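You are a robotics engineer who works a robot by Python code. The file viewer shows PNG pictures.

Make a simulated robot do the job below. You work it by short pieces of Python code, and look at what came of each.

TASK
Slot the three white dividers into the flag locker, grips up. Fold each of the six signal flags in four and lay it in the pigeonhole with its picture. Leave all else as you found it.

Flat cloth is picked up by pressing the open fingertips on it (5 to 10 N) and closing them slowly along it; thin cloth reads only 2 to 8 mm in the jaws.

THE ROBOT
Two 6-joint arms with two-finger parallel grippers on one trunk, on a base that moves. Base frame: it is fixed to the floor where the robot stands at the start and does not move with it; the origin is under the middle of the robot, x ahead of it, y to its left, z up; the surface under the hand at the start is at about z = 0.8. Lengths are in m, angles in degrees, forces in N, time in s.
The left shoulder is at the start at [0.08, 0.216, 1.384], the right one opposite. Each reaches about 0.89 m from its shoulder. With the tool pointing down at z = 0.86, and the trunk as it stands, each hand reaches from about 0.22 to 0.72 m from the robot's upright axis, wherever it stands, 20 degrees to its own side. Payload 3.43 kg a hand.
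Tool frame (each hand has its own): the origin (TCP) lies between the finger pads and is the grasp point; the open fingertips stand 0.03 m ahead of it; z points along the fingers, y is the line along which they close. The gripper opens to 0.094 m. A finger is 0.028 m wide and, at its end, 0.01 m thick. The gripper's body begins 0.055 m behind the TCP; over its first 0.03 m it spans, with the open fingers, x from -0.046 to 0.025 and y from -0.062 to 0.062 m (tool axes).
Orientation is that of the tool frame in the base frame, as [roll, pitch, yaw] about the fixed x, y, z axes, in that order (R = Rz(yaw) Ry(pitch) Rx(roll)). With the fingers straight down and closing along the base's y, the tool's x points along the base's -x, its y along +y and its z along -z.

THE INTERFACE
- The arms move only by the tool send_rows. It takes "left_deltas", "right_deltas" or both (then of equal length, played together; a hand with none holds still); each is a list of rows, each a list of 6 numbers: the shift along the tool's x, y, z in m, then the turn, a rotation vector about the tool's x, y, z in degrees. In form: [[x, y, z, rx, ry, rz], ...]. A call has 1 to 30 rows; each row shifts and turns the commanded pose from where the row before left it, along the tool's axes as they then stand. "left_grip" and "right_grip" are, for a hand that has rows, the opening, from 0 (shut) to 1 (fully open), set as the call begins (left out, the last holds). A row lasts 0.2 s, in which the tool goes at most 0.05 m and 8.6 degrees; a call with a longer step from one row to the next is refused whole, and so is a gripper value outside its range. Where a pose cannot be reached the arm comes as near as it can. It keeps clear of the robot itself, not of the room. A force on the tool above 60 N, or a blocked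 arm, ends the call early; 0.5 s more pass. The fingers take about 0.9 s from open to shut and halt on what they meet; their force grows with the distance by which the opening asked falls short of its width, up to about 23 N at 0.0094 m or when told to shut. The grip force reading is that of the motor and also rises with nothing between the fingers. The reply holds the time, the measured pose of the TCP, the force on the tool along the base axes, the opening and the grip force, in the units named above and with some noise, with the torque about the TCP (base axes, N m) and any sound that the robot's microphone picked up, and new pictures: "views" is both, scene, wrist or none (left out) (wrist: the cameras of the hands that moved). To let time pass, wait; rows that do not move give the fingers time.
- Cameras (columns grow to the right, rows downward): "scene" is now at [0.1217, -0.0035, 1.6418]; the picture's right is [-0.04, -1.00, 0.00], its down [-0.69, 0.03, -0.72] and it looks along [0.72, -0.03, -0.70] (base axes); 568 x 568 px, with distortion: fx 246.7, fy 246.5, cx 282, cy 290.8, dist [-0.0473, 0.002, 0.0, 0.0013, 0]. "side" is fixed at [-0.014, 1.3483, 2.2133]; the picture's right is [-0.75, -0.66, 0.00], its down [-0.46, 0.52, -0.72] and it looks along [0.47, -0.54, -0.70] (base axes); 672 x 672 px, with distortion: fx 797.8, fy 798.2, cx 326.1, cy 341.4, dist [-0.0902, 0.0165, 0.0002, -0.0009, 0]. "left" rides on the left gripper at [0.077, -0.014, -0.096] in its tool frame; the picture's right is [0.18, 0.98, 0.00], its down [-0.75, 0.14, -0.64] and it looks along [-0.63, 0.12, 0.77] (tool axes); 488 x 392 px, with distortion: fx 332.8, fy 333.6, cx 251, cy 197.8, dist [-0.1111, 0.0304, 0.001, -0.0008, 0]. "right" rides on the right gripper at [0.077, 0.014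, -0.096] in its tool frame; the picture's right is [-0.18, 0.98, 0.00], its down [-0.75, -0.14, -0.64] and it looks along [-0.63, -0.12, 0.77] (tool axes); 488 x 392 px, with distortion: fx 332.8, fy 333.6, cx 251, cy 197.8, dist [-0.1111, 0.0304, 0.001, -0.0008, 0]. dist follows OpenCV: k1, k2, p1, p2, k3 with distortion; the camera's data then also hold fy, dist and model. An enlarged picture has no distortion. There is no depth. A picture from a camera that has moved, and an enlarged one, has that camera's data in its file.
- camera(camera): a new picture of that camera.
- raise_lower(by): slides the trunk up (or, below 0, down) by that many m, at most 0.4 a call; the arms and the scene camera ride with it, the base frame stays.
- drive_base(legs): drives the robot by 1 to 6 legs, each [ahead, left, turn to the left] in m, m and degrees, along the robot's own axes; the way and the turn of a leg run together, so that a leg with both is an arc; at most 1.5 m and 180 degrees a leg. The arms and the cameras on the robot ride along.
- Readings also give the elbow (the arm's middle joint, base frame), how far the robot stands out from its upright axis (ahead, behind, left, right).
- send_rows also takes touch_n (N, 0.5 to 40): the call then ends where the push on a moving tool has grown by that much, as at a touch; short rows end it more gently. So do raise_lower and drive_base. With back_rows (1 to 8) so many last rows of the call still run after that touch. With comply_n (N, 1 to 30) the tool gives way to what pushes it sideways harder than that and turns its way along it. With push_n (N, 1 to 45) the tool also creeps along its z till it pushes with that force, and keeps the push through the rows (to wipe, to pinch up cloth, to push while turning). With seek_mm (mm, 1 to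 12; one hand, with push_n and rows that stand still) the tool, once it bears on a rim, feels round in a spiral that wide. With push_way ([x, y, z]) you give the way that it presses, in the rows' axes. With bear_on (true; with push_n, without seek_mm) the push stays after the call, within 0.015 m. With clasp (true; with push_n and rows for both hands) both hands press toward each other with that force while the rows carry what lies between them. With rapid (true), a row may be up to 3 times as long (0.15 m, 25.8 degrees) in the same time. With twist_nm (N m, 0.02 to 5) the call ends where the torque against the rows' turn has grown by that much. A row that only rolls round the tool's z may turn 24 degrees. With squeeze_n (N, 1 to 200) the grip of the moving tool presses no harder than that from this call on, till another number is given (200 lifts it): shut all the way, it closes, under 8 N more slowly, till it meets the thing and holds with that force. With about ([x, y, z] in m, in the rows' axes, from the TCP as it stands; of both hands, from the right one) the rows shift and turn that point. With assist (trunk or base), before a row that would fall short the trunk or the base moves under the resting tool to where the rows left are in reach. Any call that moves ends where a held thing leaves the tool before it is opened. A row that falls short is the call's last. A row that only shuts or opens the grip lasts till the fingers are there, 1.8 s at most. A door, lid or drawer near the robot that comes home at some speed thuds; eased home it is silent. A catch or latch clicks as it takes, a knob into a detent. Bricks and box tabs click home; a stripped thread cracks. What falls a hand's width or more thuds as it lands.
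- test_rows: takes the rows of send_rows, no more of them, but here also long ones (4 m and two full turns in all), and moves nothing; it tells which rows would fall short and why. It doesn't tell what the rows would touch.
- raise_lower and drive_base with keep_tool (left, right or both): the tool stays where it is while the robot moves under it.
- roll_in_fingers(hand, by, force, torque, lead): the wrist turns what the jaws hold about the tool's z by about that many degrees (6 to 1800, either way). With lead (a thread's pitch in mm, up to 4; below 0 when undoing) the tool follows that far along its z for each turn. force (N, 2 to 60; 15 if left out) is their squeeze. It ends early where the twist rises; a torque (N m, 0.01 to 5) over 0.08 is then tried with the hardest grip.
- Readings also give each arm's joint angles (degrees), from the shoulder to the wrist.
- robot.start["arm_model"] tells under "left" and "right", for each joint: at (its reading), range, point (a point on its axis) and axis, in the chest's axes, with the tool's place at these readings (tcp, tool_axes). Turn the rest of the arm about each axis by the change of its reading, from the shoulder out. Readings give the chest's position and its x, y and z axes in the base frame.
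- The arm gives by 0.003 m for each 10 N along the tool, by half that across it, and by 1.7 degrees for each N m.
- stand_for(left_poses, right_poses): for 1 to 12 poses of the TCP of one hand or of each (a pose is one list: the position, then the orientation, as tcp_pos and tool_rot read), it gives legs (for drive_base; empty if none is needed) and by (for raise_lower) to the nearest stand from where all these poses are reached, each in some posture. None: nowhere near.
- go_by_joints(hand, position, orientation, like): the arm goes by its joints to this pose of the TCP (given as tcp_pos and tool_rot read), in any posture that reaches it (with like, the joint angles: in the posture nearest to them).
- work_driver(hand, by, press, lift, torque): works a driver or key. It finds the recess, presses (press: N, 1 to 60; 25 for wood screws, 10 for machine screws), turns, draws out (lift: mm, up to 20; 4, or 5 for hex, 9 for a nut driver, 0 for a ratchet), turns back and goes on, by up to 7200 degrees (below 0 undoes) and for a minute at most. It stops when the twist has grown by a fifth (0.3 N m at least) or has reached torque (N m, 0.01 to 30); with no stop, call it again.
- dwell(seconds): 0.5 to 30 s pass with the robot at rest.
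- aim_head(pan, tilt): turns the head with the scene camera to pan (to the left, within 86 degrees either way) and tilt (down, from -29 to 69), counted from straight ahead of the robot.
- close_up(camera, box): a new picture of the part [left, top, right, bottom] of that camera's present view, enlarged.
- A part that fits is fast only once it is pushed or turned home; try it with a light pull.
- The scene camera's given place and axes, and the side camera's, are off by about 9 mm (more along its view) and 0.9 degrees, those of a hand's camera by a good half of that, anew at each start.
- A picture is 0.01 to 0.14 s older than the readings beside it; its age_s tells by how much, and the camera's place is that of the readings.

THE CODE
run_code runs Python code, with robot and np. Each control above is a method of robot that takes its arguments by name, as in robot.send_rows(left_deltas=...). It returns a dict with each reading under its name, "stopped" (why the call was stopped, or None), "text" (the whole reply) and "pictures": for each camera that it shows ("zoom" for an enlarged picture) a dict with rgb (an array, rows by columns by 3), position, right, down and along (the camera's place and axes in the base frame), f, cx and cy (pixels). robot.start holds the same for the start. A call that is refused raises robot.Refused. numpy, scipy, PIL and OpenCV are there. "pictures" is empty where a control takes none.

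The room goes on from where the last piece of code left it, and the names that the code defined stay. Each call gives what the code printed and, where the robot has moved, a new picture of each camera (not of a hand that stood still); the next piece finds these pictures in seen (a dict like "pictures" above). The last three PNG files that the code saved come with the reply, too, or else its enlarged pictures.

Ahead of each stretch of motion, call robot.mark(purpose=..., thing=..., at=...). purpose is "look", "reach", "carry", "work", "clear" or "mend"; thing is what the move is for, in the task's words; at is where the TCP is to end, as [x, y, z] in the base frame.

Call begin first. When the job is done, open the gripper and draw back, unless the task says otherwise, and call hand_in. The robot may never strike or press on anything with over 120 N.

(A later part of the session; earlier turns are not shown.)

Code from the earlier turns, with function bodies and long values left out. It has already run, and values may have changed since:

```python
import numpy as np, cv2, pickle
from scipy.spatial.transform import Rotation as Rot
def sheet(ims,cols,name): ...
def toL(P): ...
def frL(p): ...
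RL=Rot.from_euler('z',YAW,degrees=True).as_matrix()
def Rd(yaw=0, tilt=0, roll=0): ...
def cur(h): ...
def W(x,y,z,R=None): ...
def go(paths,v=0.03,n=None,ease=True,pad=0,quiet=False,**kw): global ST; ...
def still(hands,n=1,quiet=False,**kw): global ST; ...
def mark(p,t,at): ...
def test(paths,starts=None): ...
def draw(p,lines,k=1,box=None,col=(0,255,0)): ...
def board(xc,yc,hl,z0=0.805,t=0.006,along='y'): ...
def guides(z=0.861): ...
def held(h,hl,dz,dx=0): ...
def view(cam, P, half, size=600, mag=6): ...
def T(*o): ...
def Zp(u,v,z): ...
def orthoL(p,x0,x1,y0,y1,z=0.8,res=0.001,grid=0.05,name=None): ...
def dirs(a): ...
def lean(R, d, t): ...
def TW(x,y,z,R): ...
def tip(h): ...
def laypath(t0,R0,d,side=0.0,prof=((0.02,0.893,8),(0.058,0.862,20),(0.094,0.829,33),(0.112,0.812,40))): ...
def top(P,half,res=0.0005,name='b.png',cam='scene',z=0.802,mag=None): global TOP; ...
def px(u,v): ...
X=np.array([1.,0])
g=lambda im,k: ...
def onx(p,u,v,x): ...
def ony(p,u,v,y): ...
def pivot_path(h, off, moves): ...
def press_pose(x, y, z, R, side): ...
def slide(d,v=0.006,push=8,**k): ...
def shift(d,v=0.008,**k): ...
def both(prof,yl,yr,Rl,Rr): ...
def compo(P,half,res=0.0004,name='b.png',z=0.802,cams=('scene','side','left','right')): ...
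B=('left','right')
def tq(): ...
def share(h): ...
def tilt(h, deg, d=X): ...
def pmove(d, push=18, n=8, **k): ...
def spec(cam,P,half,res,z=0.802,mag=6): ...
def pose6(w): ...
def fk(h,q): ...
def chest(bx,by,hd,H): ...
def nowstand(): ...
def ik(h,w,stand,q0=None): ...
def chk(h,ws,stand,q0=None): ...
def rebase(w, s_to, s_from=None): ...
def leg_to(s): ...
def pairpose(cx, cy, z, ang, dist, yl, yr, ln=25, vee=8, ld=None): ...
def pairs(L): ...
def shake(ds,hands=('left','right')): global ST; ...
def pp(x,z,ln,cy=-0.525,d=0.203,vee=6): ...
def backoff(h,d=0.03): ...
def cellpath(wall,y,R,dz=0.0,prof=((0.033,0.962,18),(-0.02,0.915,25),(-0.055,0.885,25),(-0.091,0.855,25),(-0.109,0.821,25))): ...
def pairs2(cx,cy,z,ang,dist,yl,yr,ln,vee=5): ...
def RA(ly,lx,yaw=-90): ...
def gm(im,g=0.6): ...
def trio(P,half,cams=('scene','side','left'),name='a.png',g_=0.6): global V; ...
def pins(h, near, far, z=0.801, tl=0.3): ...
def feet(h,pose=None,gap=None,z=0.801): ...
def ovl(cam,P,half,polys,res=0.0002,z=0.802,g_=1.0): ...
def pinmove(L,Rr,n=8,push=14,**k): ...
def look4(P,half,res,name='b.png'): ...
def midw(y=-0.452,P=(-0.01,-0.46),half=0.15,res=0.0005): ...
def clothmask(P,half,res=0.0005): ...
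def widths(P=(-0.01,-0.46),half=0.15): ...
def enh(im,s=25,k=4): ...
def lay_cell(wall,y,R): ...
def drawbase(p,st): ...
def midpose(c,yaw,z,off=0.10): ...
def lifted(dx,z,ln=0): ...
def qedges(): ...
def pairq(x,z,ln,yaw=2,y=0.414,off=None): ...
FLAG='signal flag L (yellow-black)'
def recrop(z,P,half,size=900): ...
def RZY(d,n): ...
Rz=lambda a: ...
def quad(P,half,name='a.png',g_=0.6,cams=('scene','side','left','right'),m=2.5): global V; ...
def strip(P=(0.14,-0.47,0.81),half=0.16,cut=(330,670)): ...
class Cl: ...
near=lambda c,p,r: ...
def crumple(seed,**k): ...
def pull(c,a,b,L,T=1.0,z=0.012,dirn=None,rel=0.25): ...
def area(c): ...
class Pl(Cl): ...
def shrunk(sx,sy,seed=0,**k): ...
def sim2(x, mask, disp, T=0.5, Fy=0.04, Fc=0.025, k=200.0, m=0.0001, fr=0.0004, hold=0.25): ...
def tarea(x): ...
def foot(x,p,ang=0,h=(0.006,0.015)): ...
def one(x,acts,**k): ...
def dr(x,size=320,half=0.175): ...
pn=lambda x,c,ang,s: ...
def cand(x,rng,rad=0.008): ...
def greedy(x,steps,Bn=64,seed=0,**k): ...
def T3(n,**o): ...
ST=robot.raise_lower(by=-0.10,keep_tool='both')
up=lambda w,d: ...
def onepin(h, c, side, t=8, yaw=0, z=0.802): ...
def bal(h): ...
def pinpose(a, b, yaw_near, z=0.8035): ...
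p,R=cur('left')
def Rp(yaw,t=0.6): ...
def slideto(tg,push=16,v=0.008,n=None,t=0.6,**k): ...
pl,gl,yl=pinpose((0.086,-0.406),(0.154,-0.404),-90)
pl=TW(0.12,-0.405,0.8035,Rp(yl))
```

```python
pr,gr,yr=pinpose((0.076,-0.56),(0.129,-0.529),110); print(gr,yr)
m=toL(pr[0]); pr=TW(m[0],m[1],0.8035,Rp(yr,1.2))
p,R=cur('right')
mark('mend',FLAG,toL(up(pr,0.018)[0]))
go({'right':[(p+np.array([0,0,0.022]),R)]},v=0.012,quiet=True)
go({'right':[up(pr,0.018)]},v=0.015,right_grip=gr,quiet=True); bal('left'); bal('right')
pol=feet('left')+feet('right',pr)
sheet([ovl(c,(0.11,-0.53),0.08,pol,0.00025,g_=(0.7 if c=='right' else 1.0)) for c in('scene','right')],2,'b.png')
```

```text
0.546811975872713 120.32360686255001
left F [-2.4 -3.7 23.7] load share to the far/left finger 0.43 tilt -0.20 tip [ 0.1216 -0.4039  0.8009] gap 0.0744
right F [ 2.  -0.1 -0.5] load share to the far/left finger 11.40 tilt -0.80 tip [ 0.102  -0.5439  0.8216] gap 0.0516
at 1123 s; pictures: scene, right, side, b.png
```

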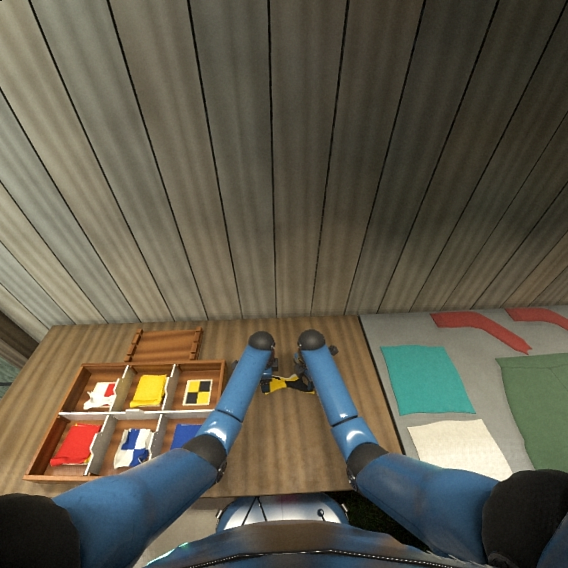

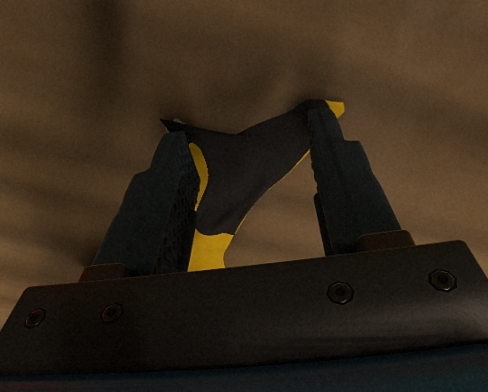

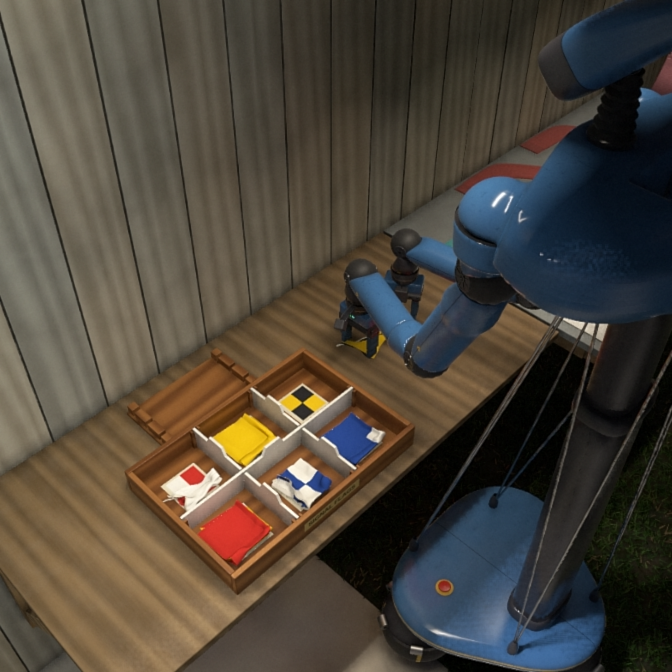

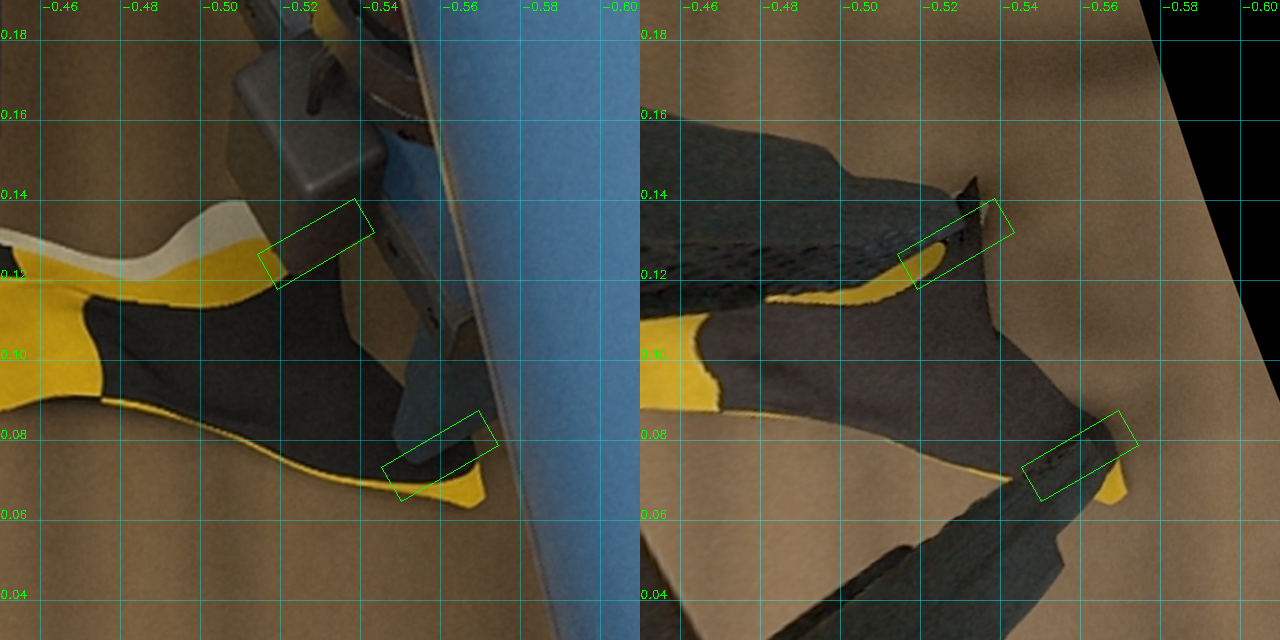

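```python
pr,gr,yr=pinpose((0.075,-0.561),(0.13,-0.527),110); print(gr,yr)
m=toL(pr[0]); pr=TW(m[0],m[1],0.8035,Rp(yr,1.3))
mark('mend',FLAG,toL(pr[0]))
go({'right':[pr]},v=0.012,quiet=True)
still(['right'],6,push_n=24,quiet=True); bal('left'); bal('right')
def slide2(tg,push=22,v=0.008,n=None,**k):
    w={h:[(np.array([*(frL([c[0],c[1],0])-0.03*Rp(c[2],c[3])[:,2])[:2],cur(h)[0][2]]),Rp(c[2],c[3]))] for h,c in tg.items()}
    mark('mend',FLAG,toL(list(w.values())[0][0][0])); go(w,v=v,n=n,push_n=push,quiet=True,**k)
    for h in B: bal(h)
    if ST['stopped']: print('STOP',ST['stopped'])
slide2({'right':(0.113,-0.562,106,1.3)},push=24,n=10,right_grip=0.75)
look4((0.12,-0.48),0.14,0.0004)
```

```text
0.5814963046947752 121.72360295768405
left F [ 1.6 -4.  21. ] load share to the far/left finger 0.32 tilt -0.20 tip [ 0.1214 -0.4038  0.801 ] gap 0.0744
right F [-4.  -2.  24.5] load share to the far/left finger 0.48 tilt -0.10 tip [ 0.1039 -0.5437  0.8013] gap 0.051
left F [ 1.3 -5.9 20.2] load share to the far/left finger 0.32 tilt -0.20 tip [ 0.1213 -0.4035  0.801 ] gap 0.0744
right F [-3.1  7.7 23.5] load share to the far/left finger 0.85 tilt -0.20 tip [ 0.1149 -0.5572  0.8014] gap 0.0696
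at 1128 s; pictures: scene, right, side, b.png
```

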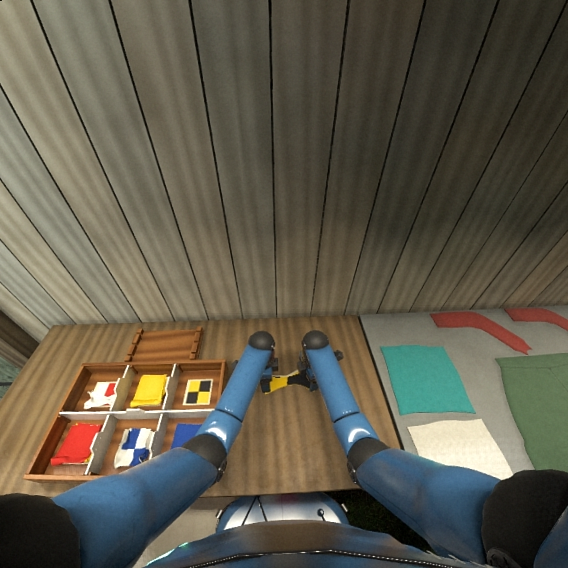

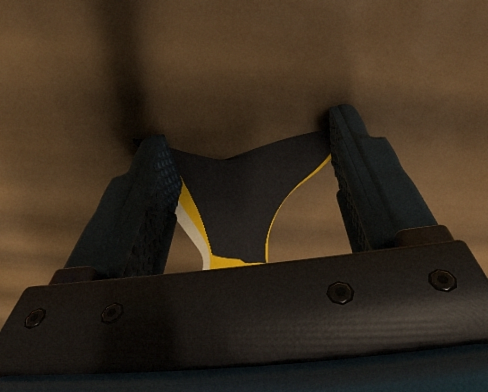

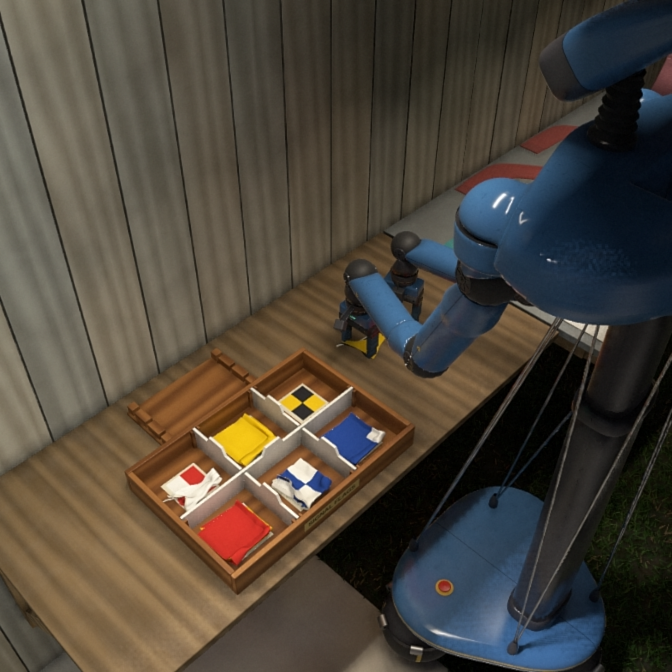

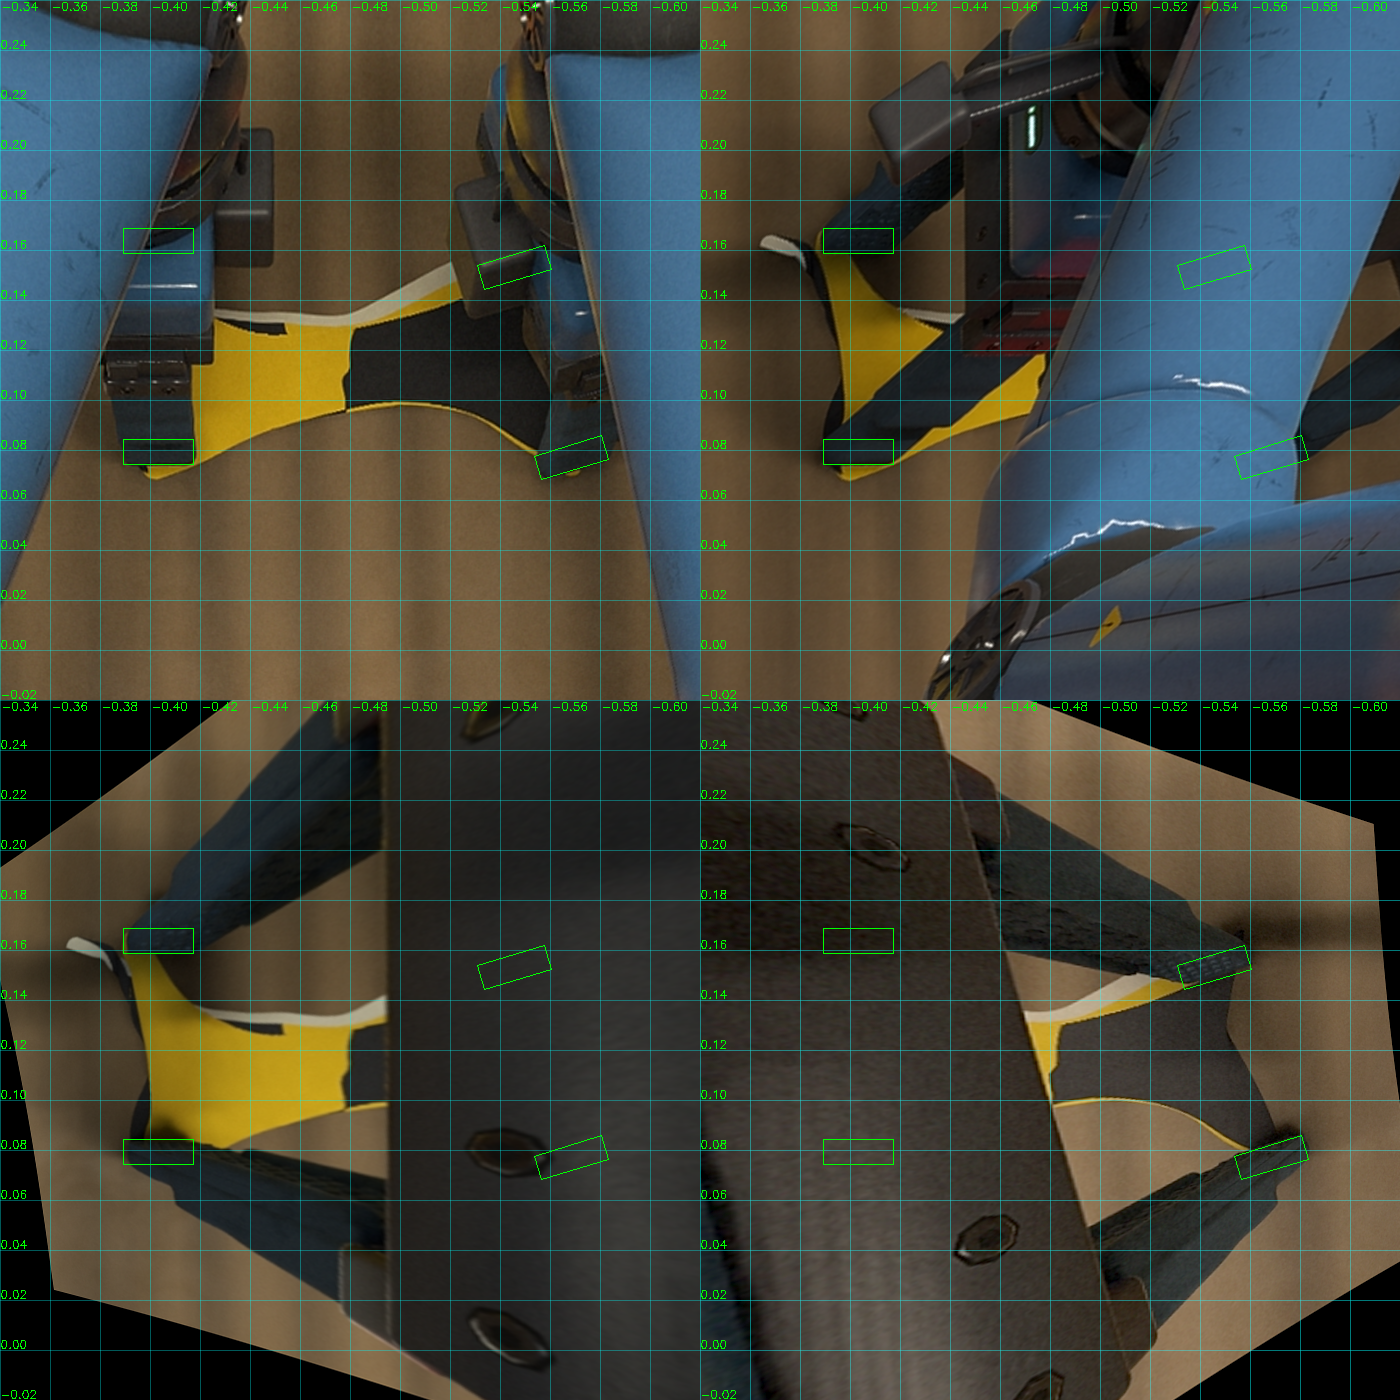

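```python
slide2({'right':(0.118,-0.592,93,0.7)},push=24,n=12,right_grip=0.92)
look4((0.12,-0.49),0.14,0.0004)
```

```text
left F [ 1.9 -7.6 19.6] load share to the far/left finger 0.31 tilt -0.20 tip [ 0.1213 -0.4036  0.801 ] gap 0.0742
right F [-1.1 16.  24.4] load share to the far/left finger 0.88 tilt 0.20 tip [ 0.1184 -0.5895  0.801 ] gap 0.0864
at 1131 s; pictures: scene, right, side, b.png
```

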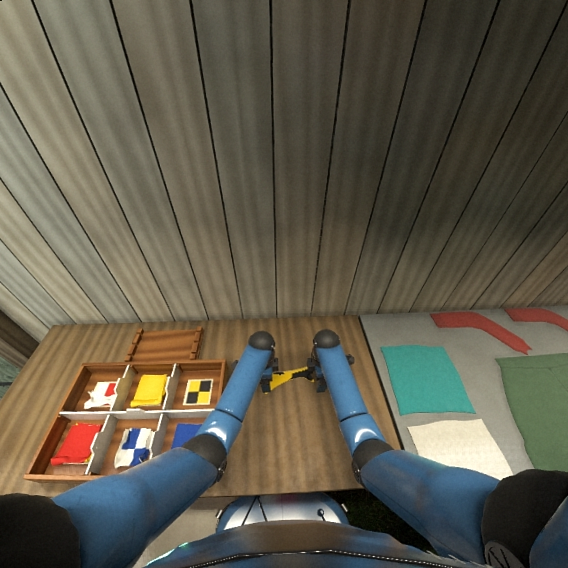

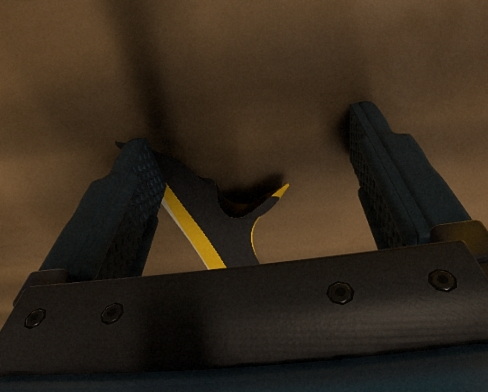

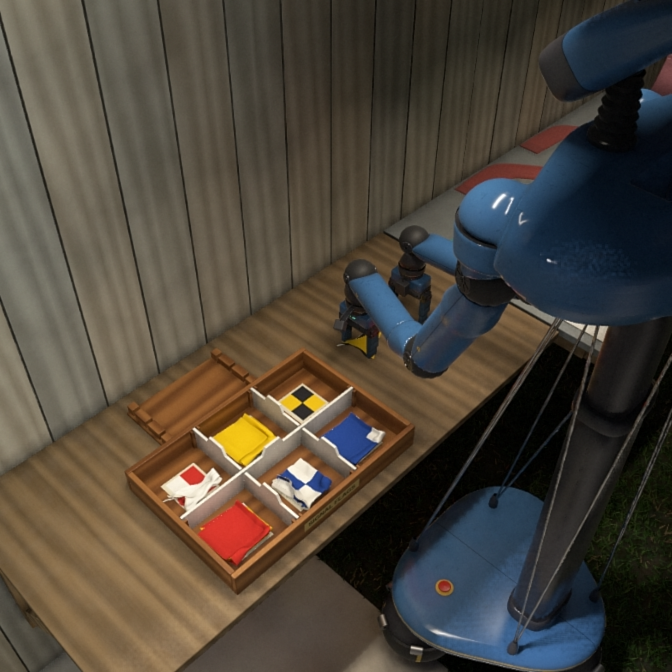

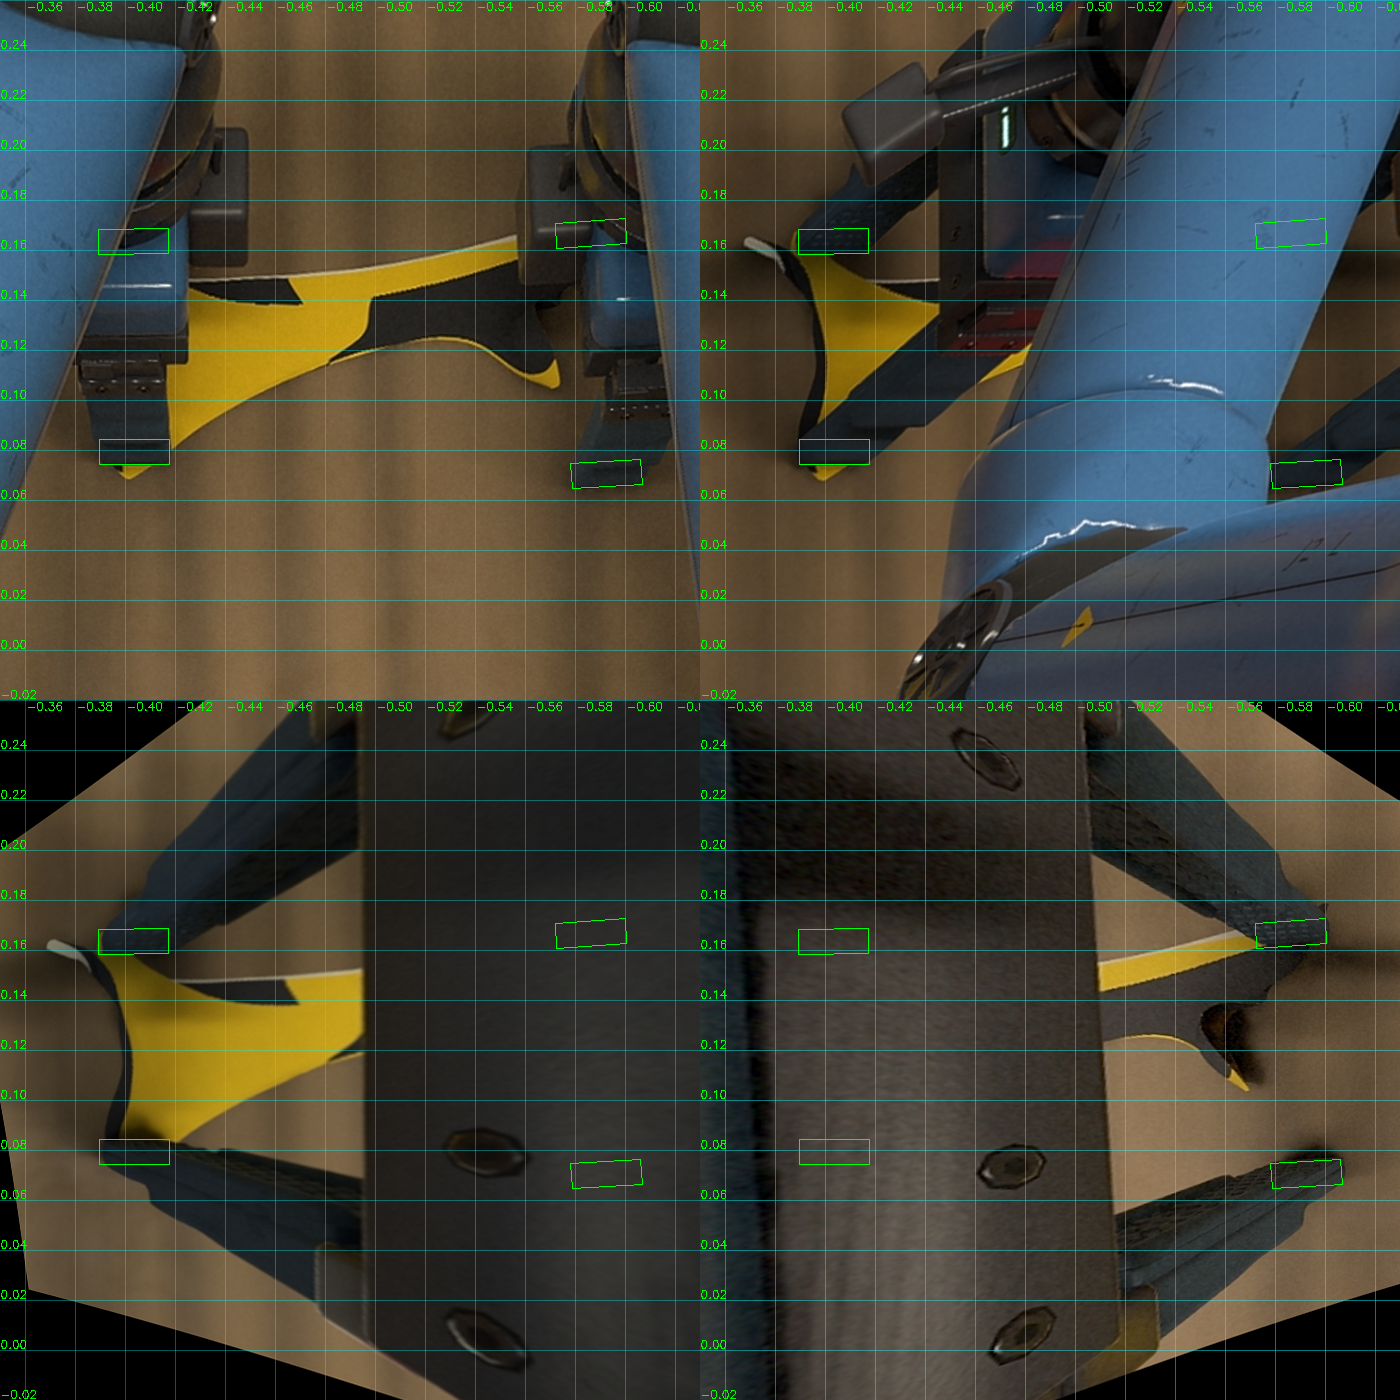

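```python
pr,gr,yr=pinpose((0.112,-0.555),(0.16,-0.572),90); print(gr,yr)
p,R=cur('right')
mark('mend',FLAG,toL(up(pr,0.02)[0]))
go({'right':[(p+np.array([0,0,0.026])+RL@np.array([0,0.004,0]),R)]},v=0.012,quiet=True)
go({'right':[up(pr,0.02)]},v=0.015,right_grip=gr,quiet=True); bal('left'); bal('right')
pol=feet('left')+feet('right',pr)
sheet([ovl(c,(0.13,-0.54),0.08,pol,0.00025,g_=(0.7 if c=='right' else 1.0)) for c in('scene','right')],2,'b.png')
```

```text
0.4353351938925109 70.49755149333788
left F [-3.4 -3.5 23.3] load share to the far/left finger 0.61 tilt -0.20 tip [ 0.1215 -0.4035  0.8009] gap 0.0742
right F [-0.1 -0.7 -1.5] load share to the far/left finger -2.47 tilt -0.10 tip [ 0.1355 -0.5633  0.8238] gap 0.0412
at 1134 s; pictures: scene, right, side, b.png
```

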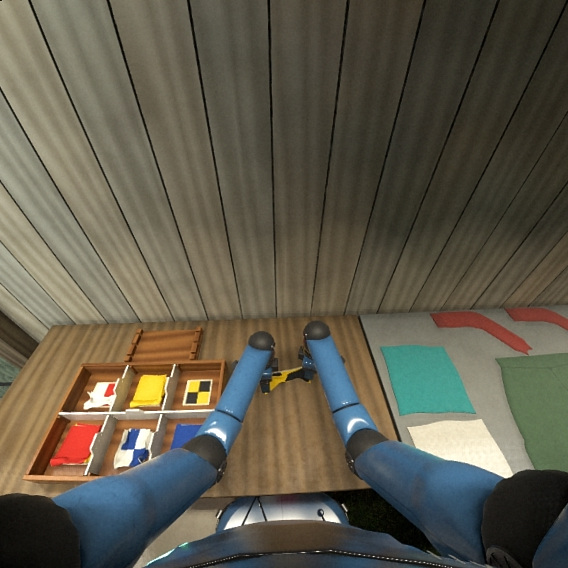

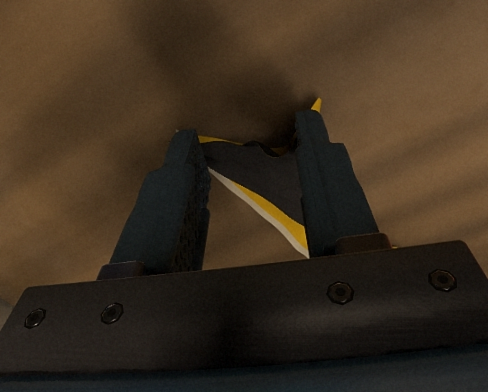

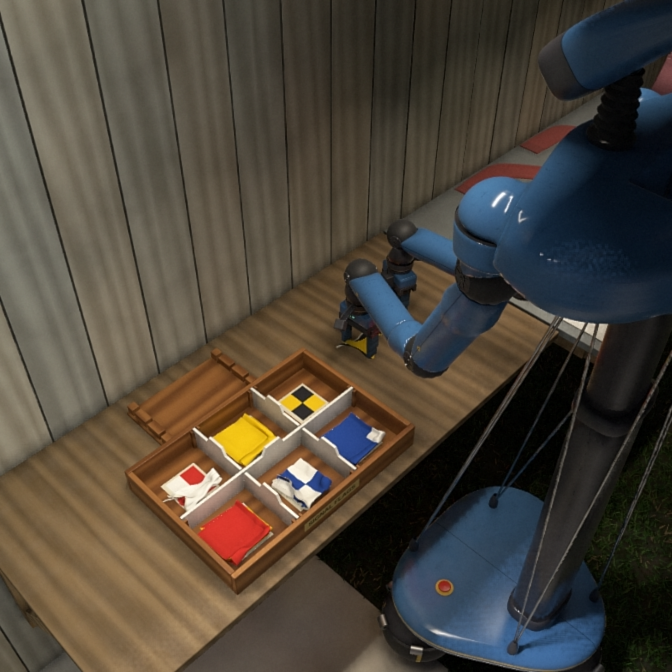

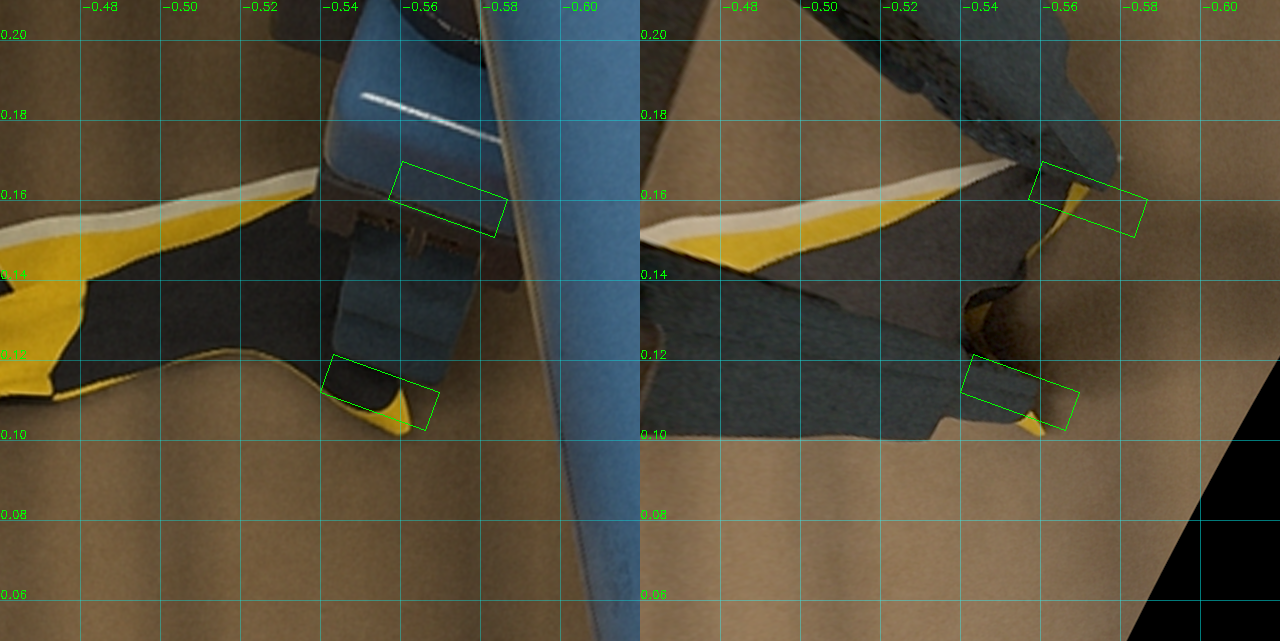

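```python
def shr(h):
    F=np.array(ST[h+'_ft_force']); M=np.array(ST[h+'_moment']); p,R=cur(h); yv=R[:,1]
    Mt=M-np.cross(0.03*R[:,2],F); off=(np.cross(yv,F)@Mt)/(np.cross(yv,F)@np.cross(yv,F))
    return off,F[2],yv     # centre of load along the tool's y
def yawof(h):
    e=RL.T@cur(h)[1][:,1]; return np.degrees(np.arctan2(e[1],e[0]))-90
def slide3(tg,push=24,steps=3,n=4,gain=0.8):
    # tg: hand -> (x,y,yaw,grip); keeps both fingertips loaded by the torque reading
    s0={h:(tip(h)[:2].copy(),ST[h+'_finger_gap']/0.094) for h in tg}
    y0={h:yawof(h)+360*np.round((tg[h][2]-yawof(h))/360) for h in tg}
    c=list(tg.values())[0]; mark('mend',FLAG,[c[0],c[1],0.831])
    for i in range(1,steps+1):
        f=i/steps; w={}; k={}
        for h,c in tg.items():
            p,R=cur(h); off,Fz,yv=shr(h)
            dy=(y0[h]+f*(c[2]-y0[h])-yawof(h)+180)%360-180
            t=float(np.clip(gain*1.7*off*Fz,-1.2,1.2))   # raise the finger that bears more
            Rn=Rot.from_euler('z',dy,degrees=True).as_matrix()@lean(R,(RL.T@yv)[:2],t)
            q=s0[h][0]+f*(np.array(c[:2])-s0[h][0])
            w[h]=[(np.array([*(frL([q[0],q[1],0])-0.03*Rn[:,2])[:2],p[2]]),Rn)]
            if c[3] is not None: k[h+'_grip']=float(np.clip(s0[h][1]+f*(c[3]-s0[h][1]),0,1))
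        go(w,n=n,push_n=push,quiet=True,**k)
        for h in tg: bal(h)
        if ST['stopped']: print('STOP',ST['stopped']); break
pr,gr,yr=pinpose((0.112,-0.551),(0.164,-0.566),90); print(gr,yr)
mark('mend',FLAG,toL(pr[0]))
go({'right':[up(pr,0.01),pr]},v=0.012,right_grip=gr,quiet=True)
still(['right'],6,push_n=24,quiet=True); bal('left'); bal('right')
look4((0.12,-0.49),0.14,0.0004)
```

```text
0.46936421820148094 73.90918365114793
left F [ 0.9 -3.8 21.3] load share to the far/left finger 0.39 tilt -0.20 tip [ 0.1213 -0.4035  0.8009] gap 0.0744
right F [-4.  -1.6 23.4] load share to the far/left finger -0.31 tilt 0.10 tip [ 0.139  -0.5586  0.8013] gap 0.0442
at 1137 s; pictures: scene, right, side, b.png
```

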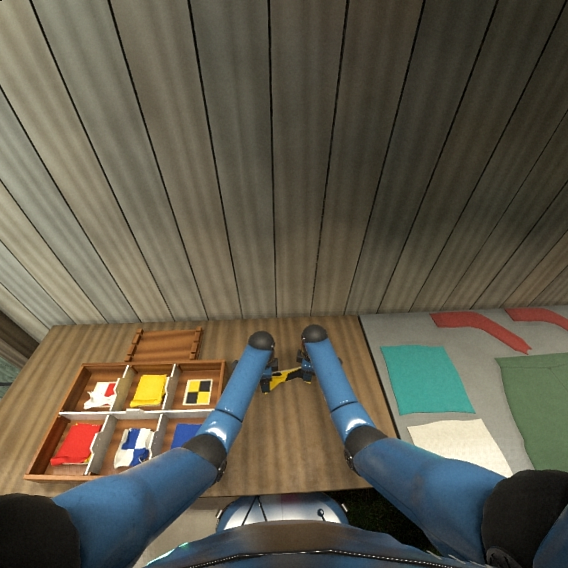

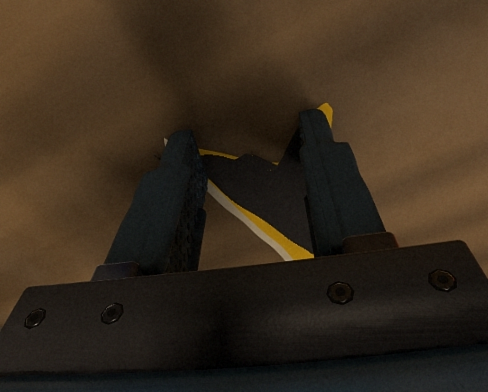

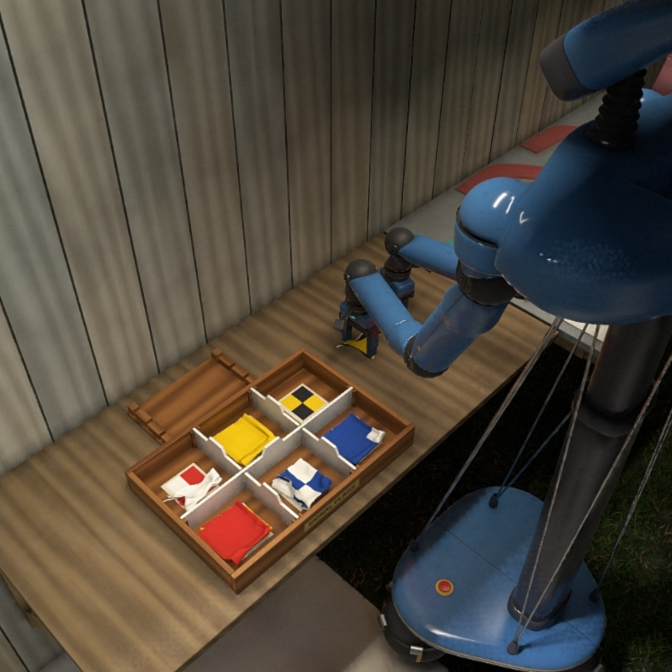

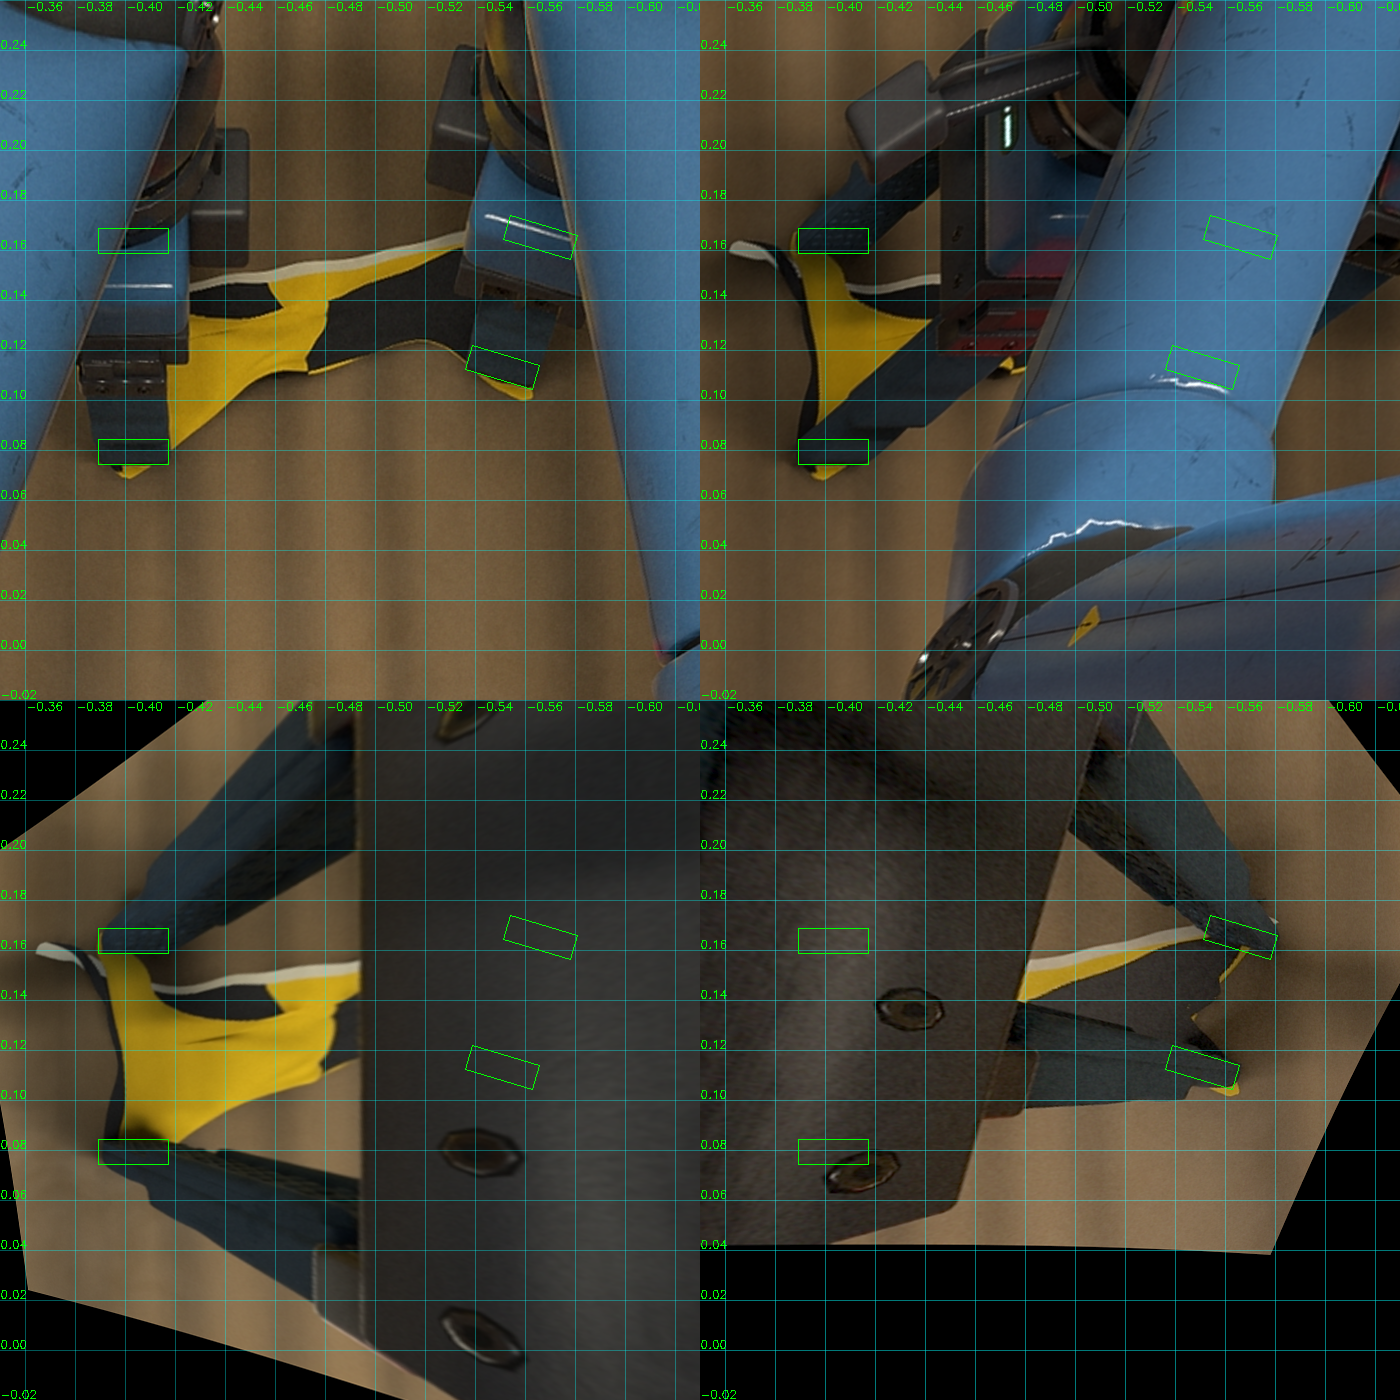

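```python
slide3({'right':(0.12,-0.58,90,0.92)},push=26,steps=4,n=3)
look4((0.12,-0.49),0.14,0.0004)
```

```text
right F [ 5.4  3.5 19.9] load share to the far/left finger -0.78 tilt 0.00 tip [ 0.138  -0.561   0.8013] gap 0.0538
right F [ 3.4  6.8 25.4] load share to the far/left finger -0.27 tilt -0.10 tip [ 0.1305 -0.5678  0.8012] gap 0.065
right F [ 7.2  8.9 25.3] load share to the far/left finger -0.37 tilt -0.10 tip [ 0.1253 -0.574   0.8012] gap 0.0748
right F [ 6.4 10.7 26.6] load share to the far/left finger 0.24 tilt 0.50 tip [ 0.1212 -0.5789  0.8006] gap 0.087
at 1142 s; pictures: scene, right, side, b.png
```

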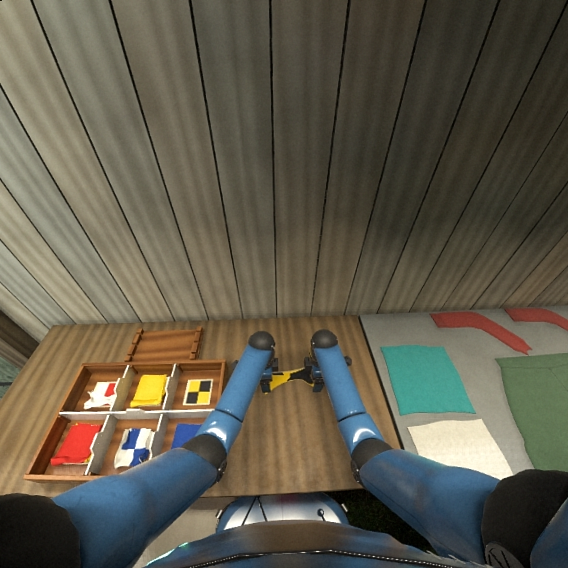

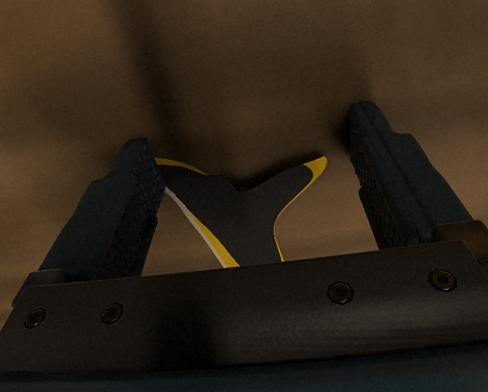

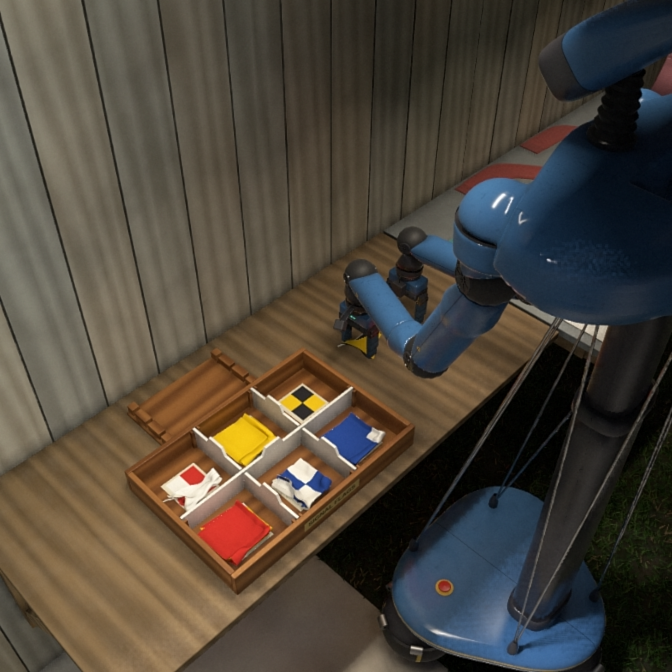

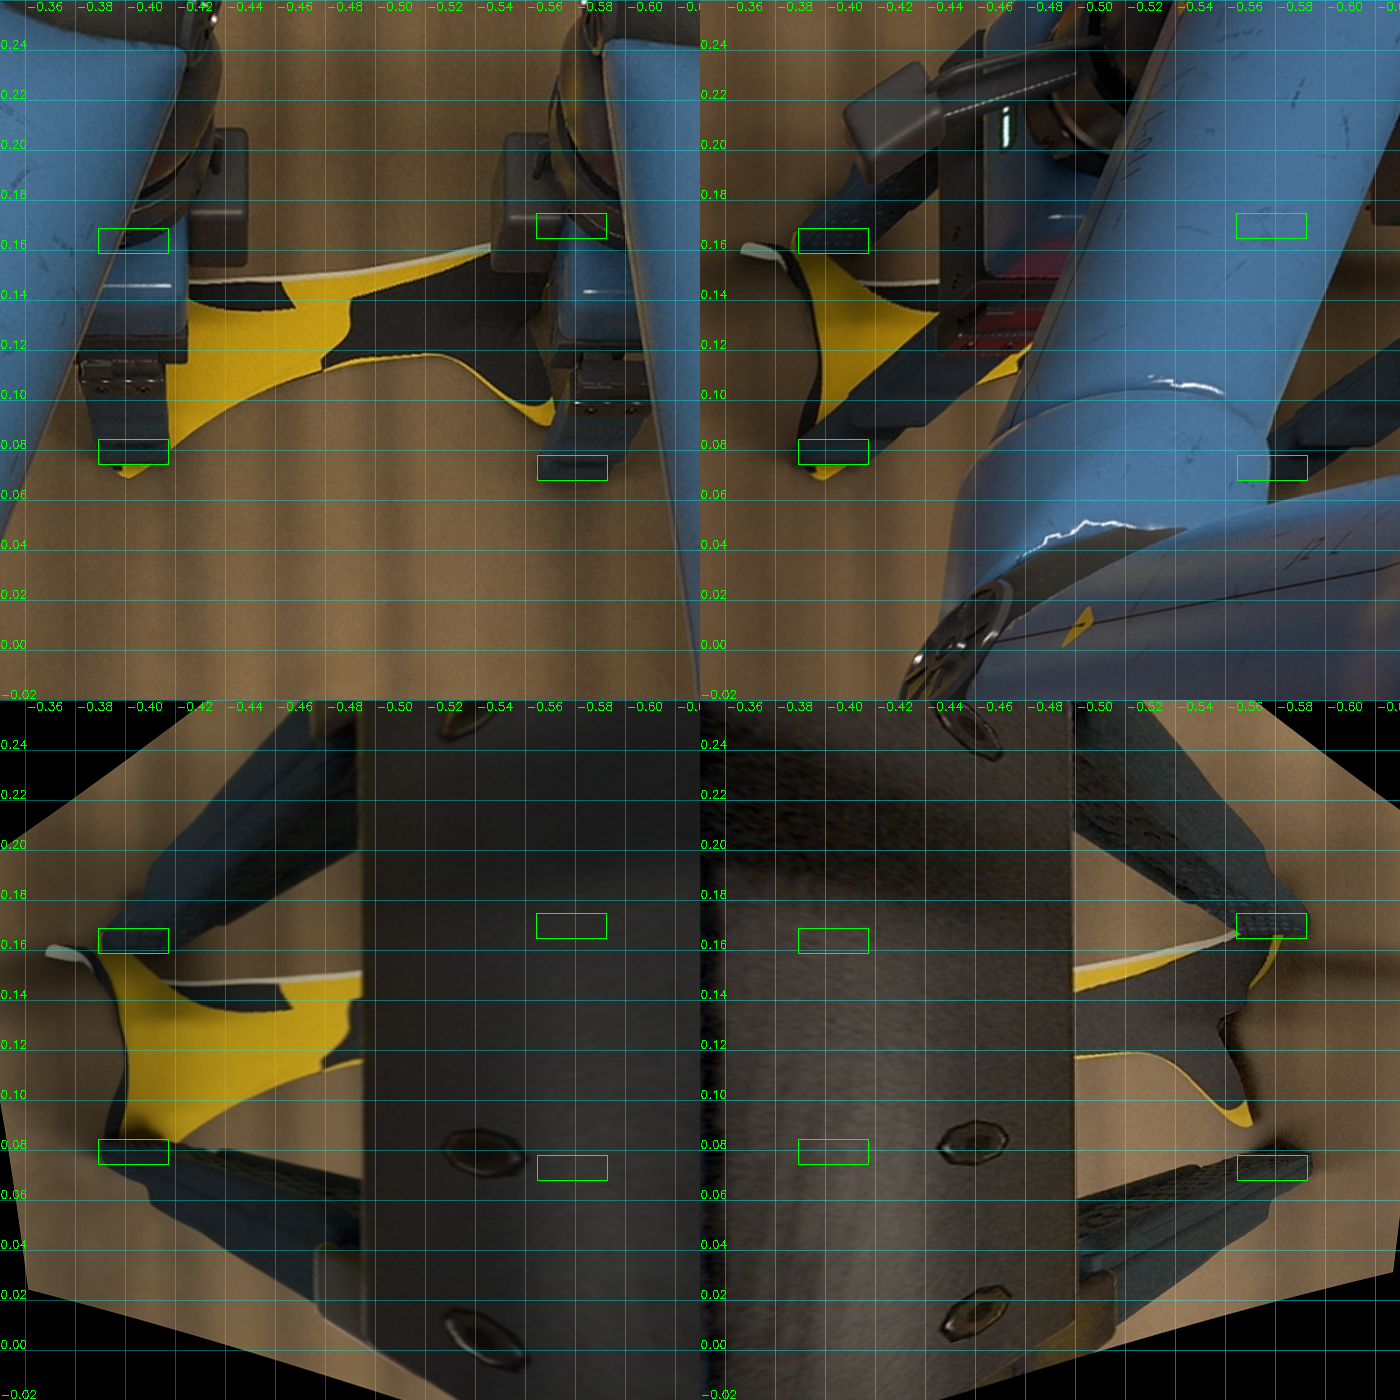

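```python
for h in B:
    p,R=cur(h); z=RL.T@R[:,2]; print(h,'lean x %.2f y %.2f'%tuple(np.degrees(z[:2])),ST[h+'_ft_force'],ST[h+'_moment'])
quad([0.125,-0.555,0.802],0.05,m=2.5)
```

```text
left lean x -0.20 y -0.60 [-0.6, -6.5, 21.3] [-0.07, -0.5, -0.09]
right lean x 0.50 y 1.20 [6.4, 10.7, 26.6] [0.22, -0.55, 0.01]
at 1142 s; pictures: a.png
```

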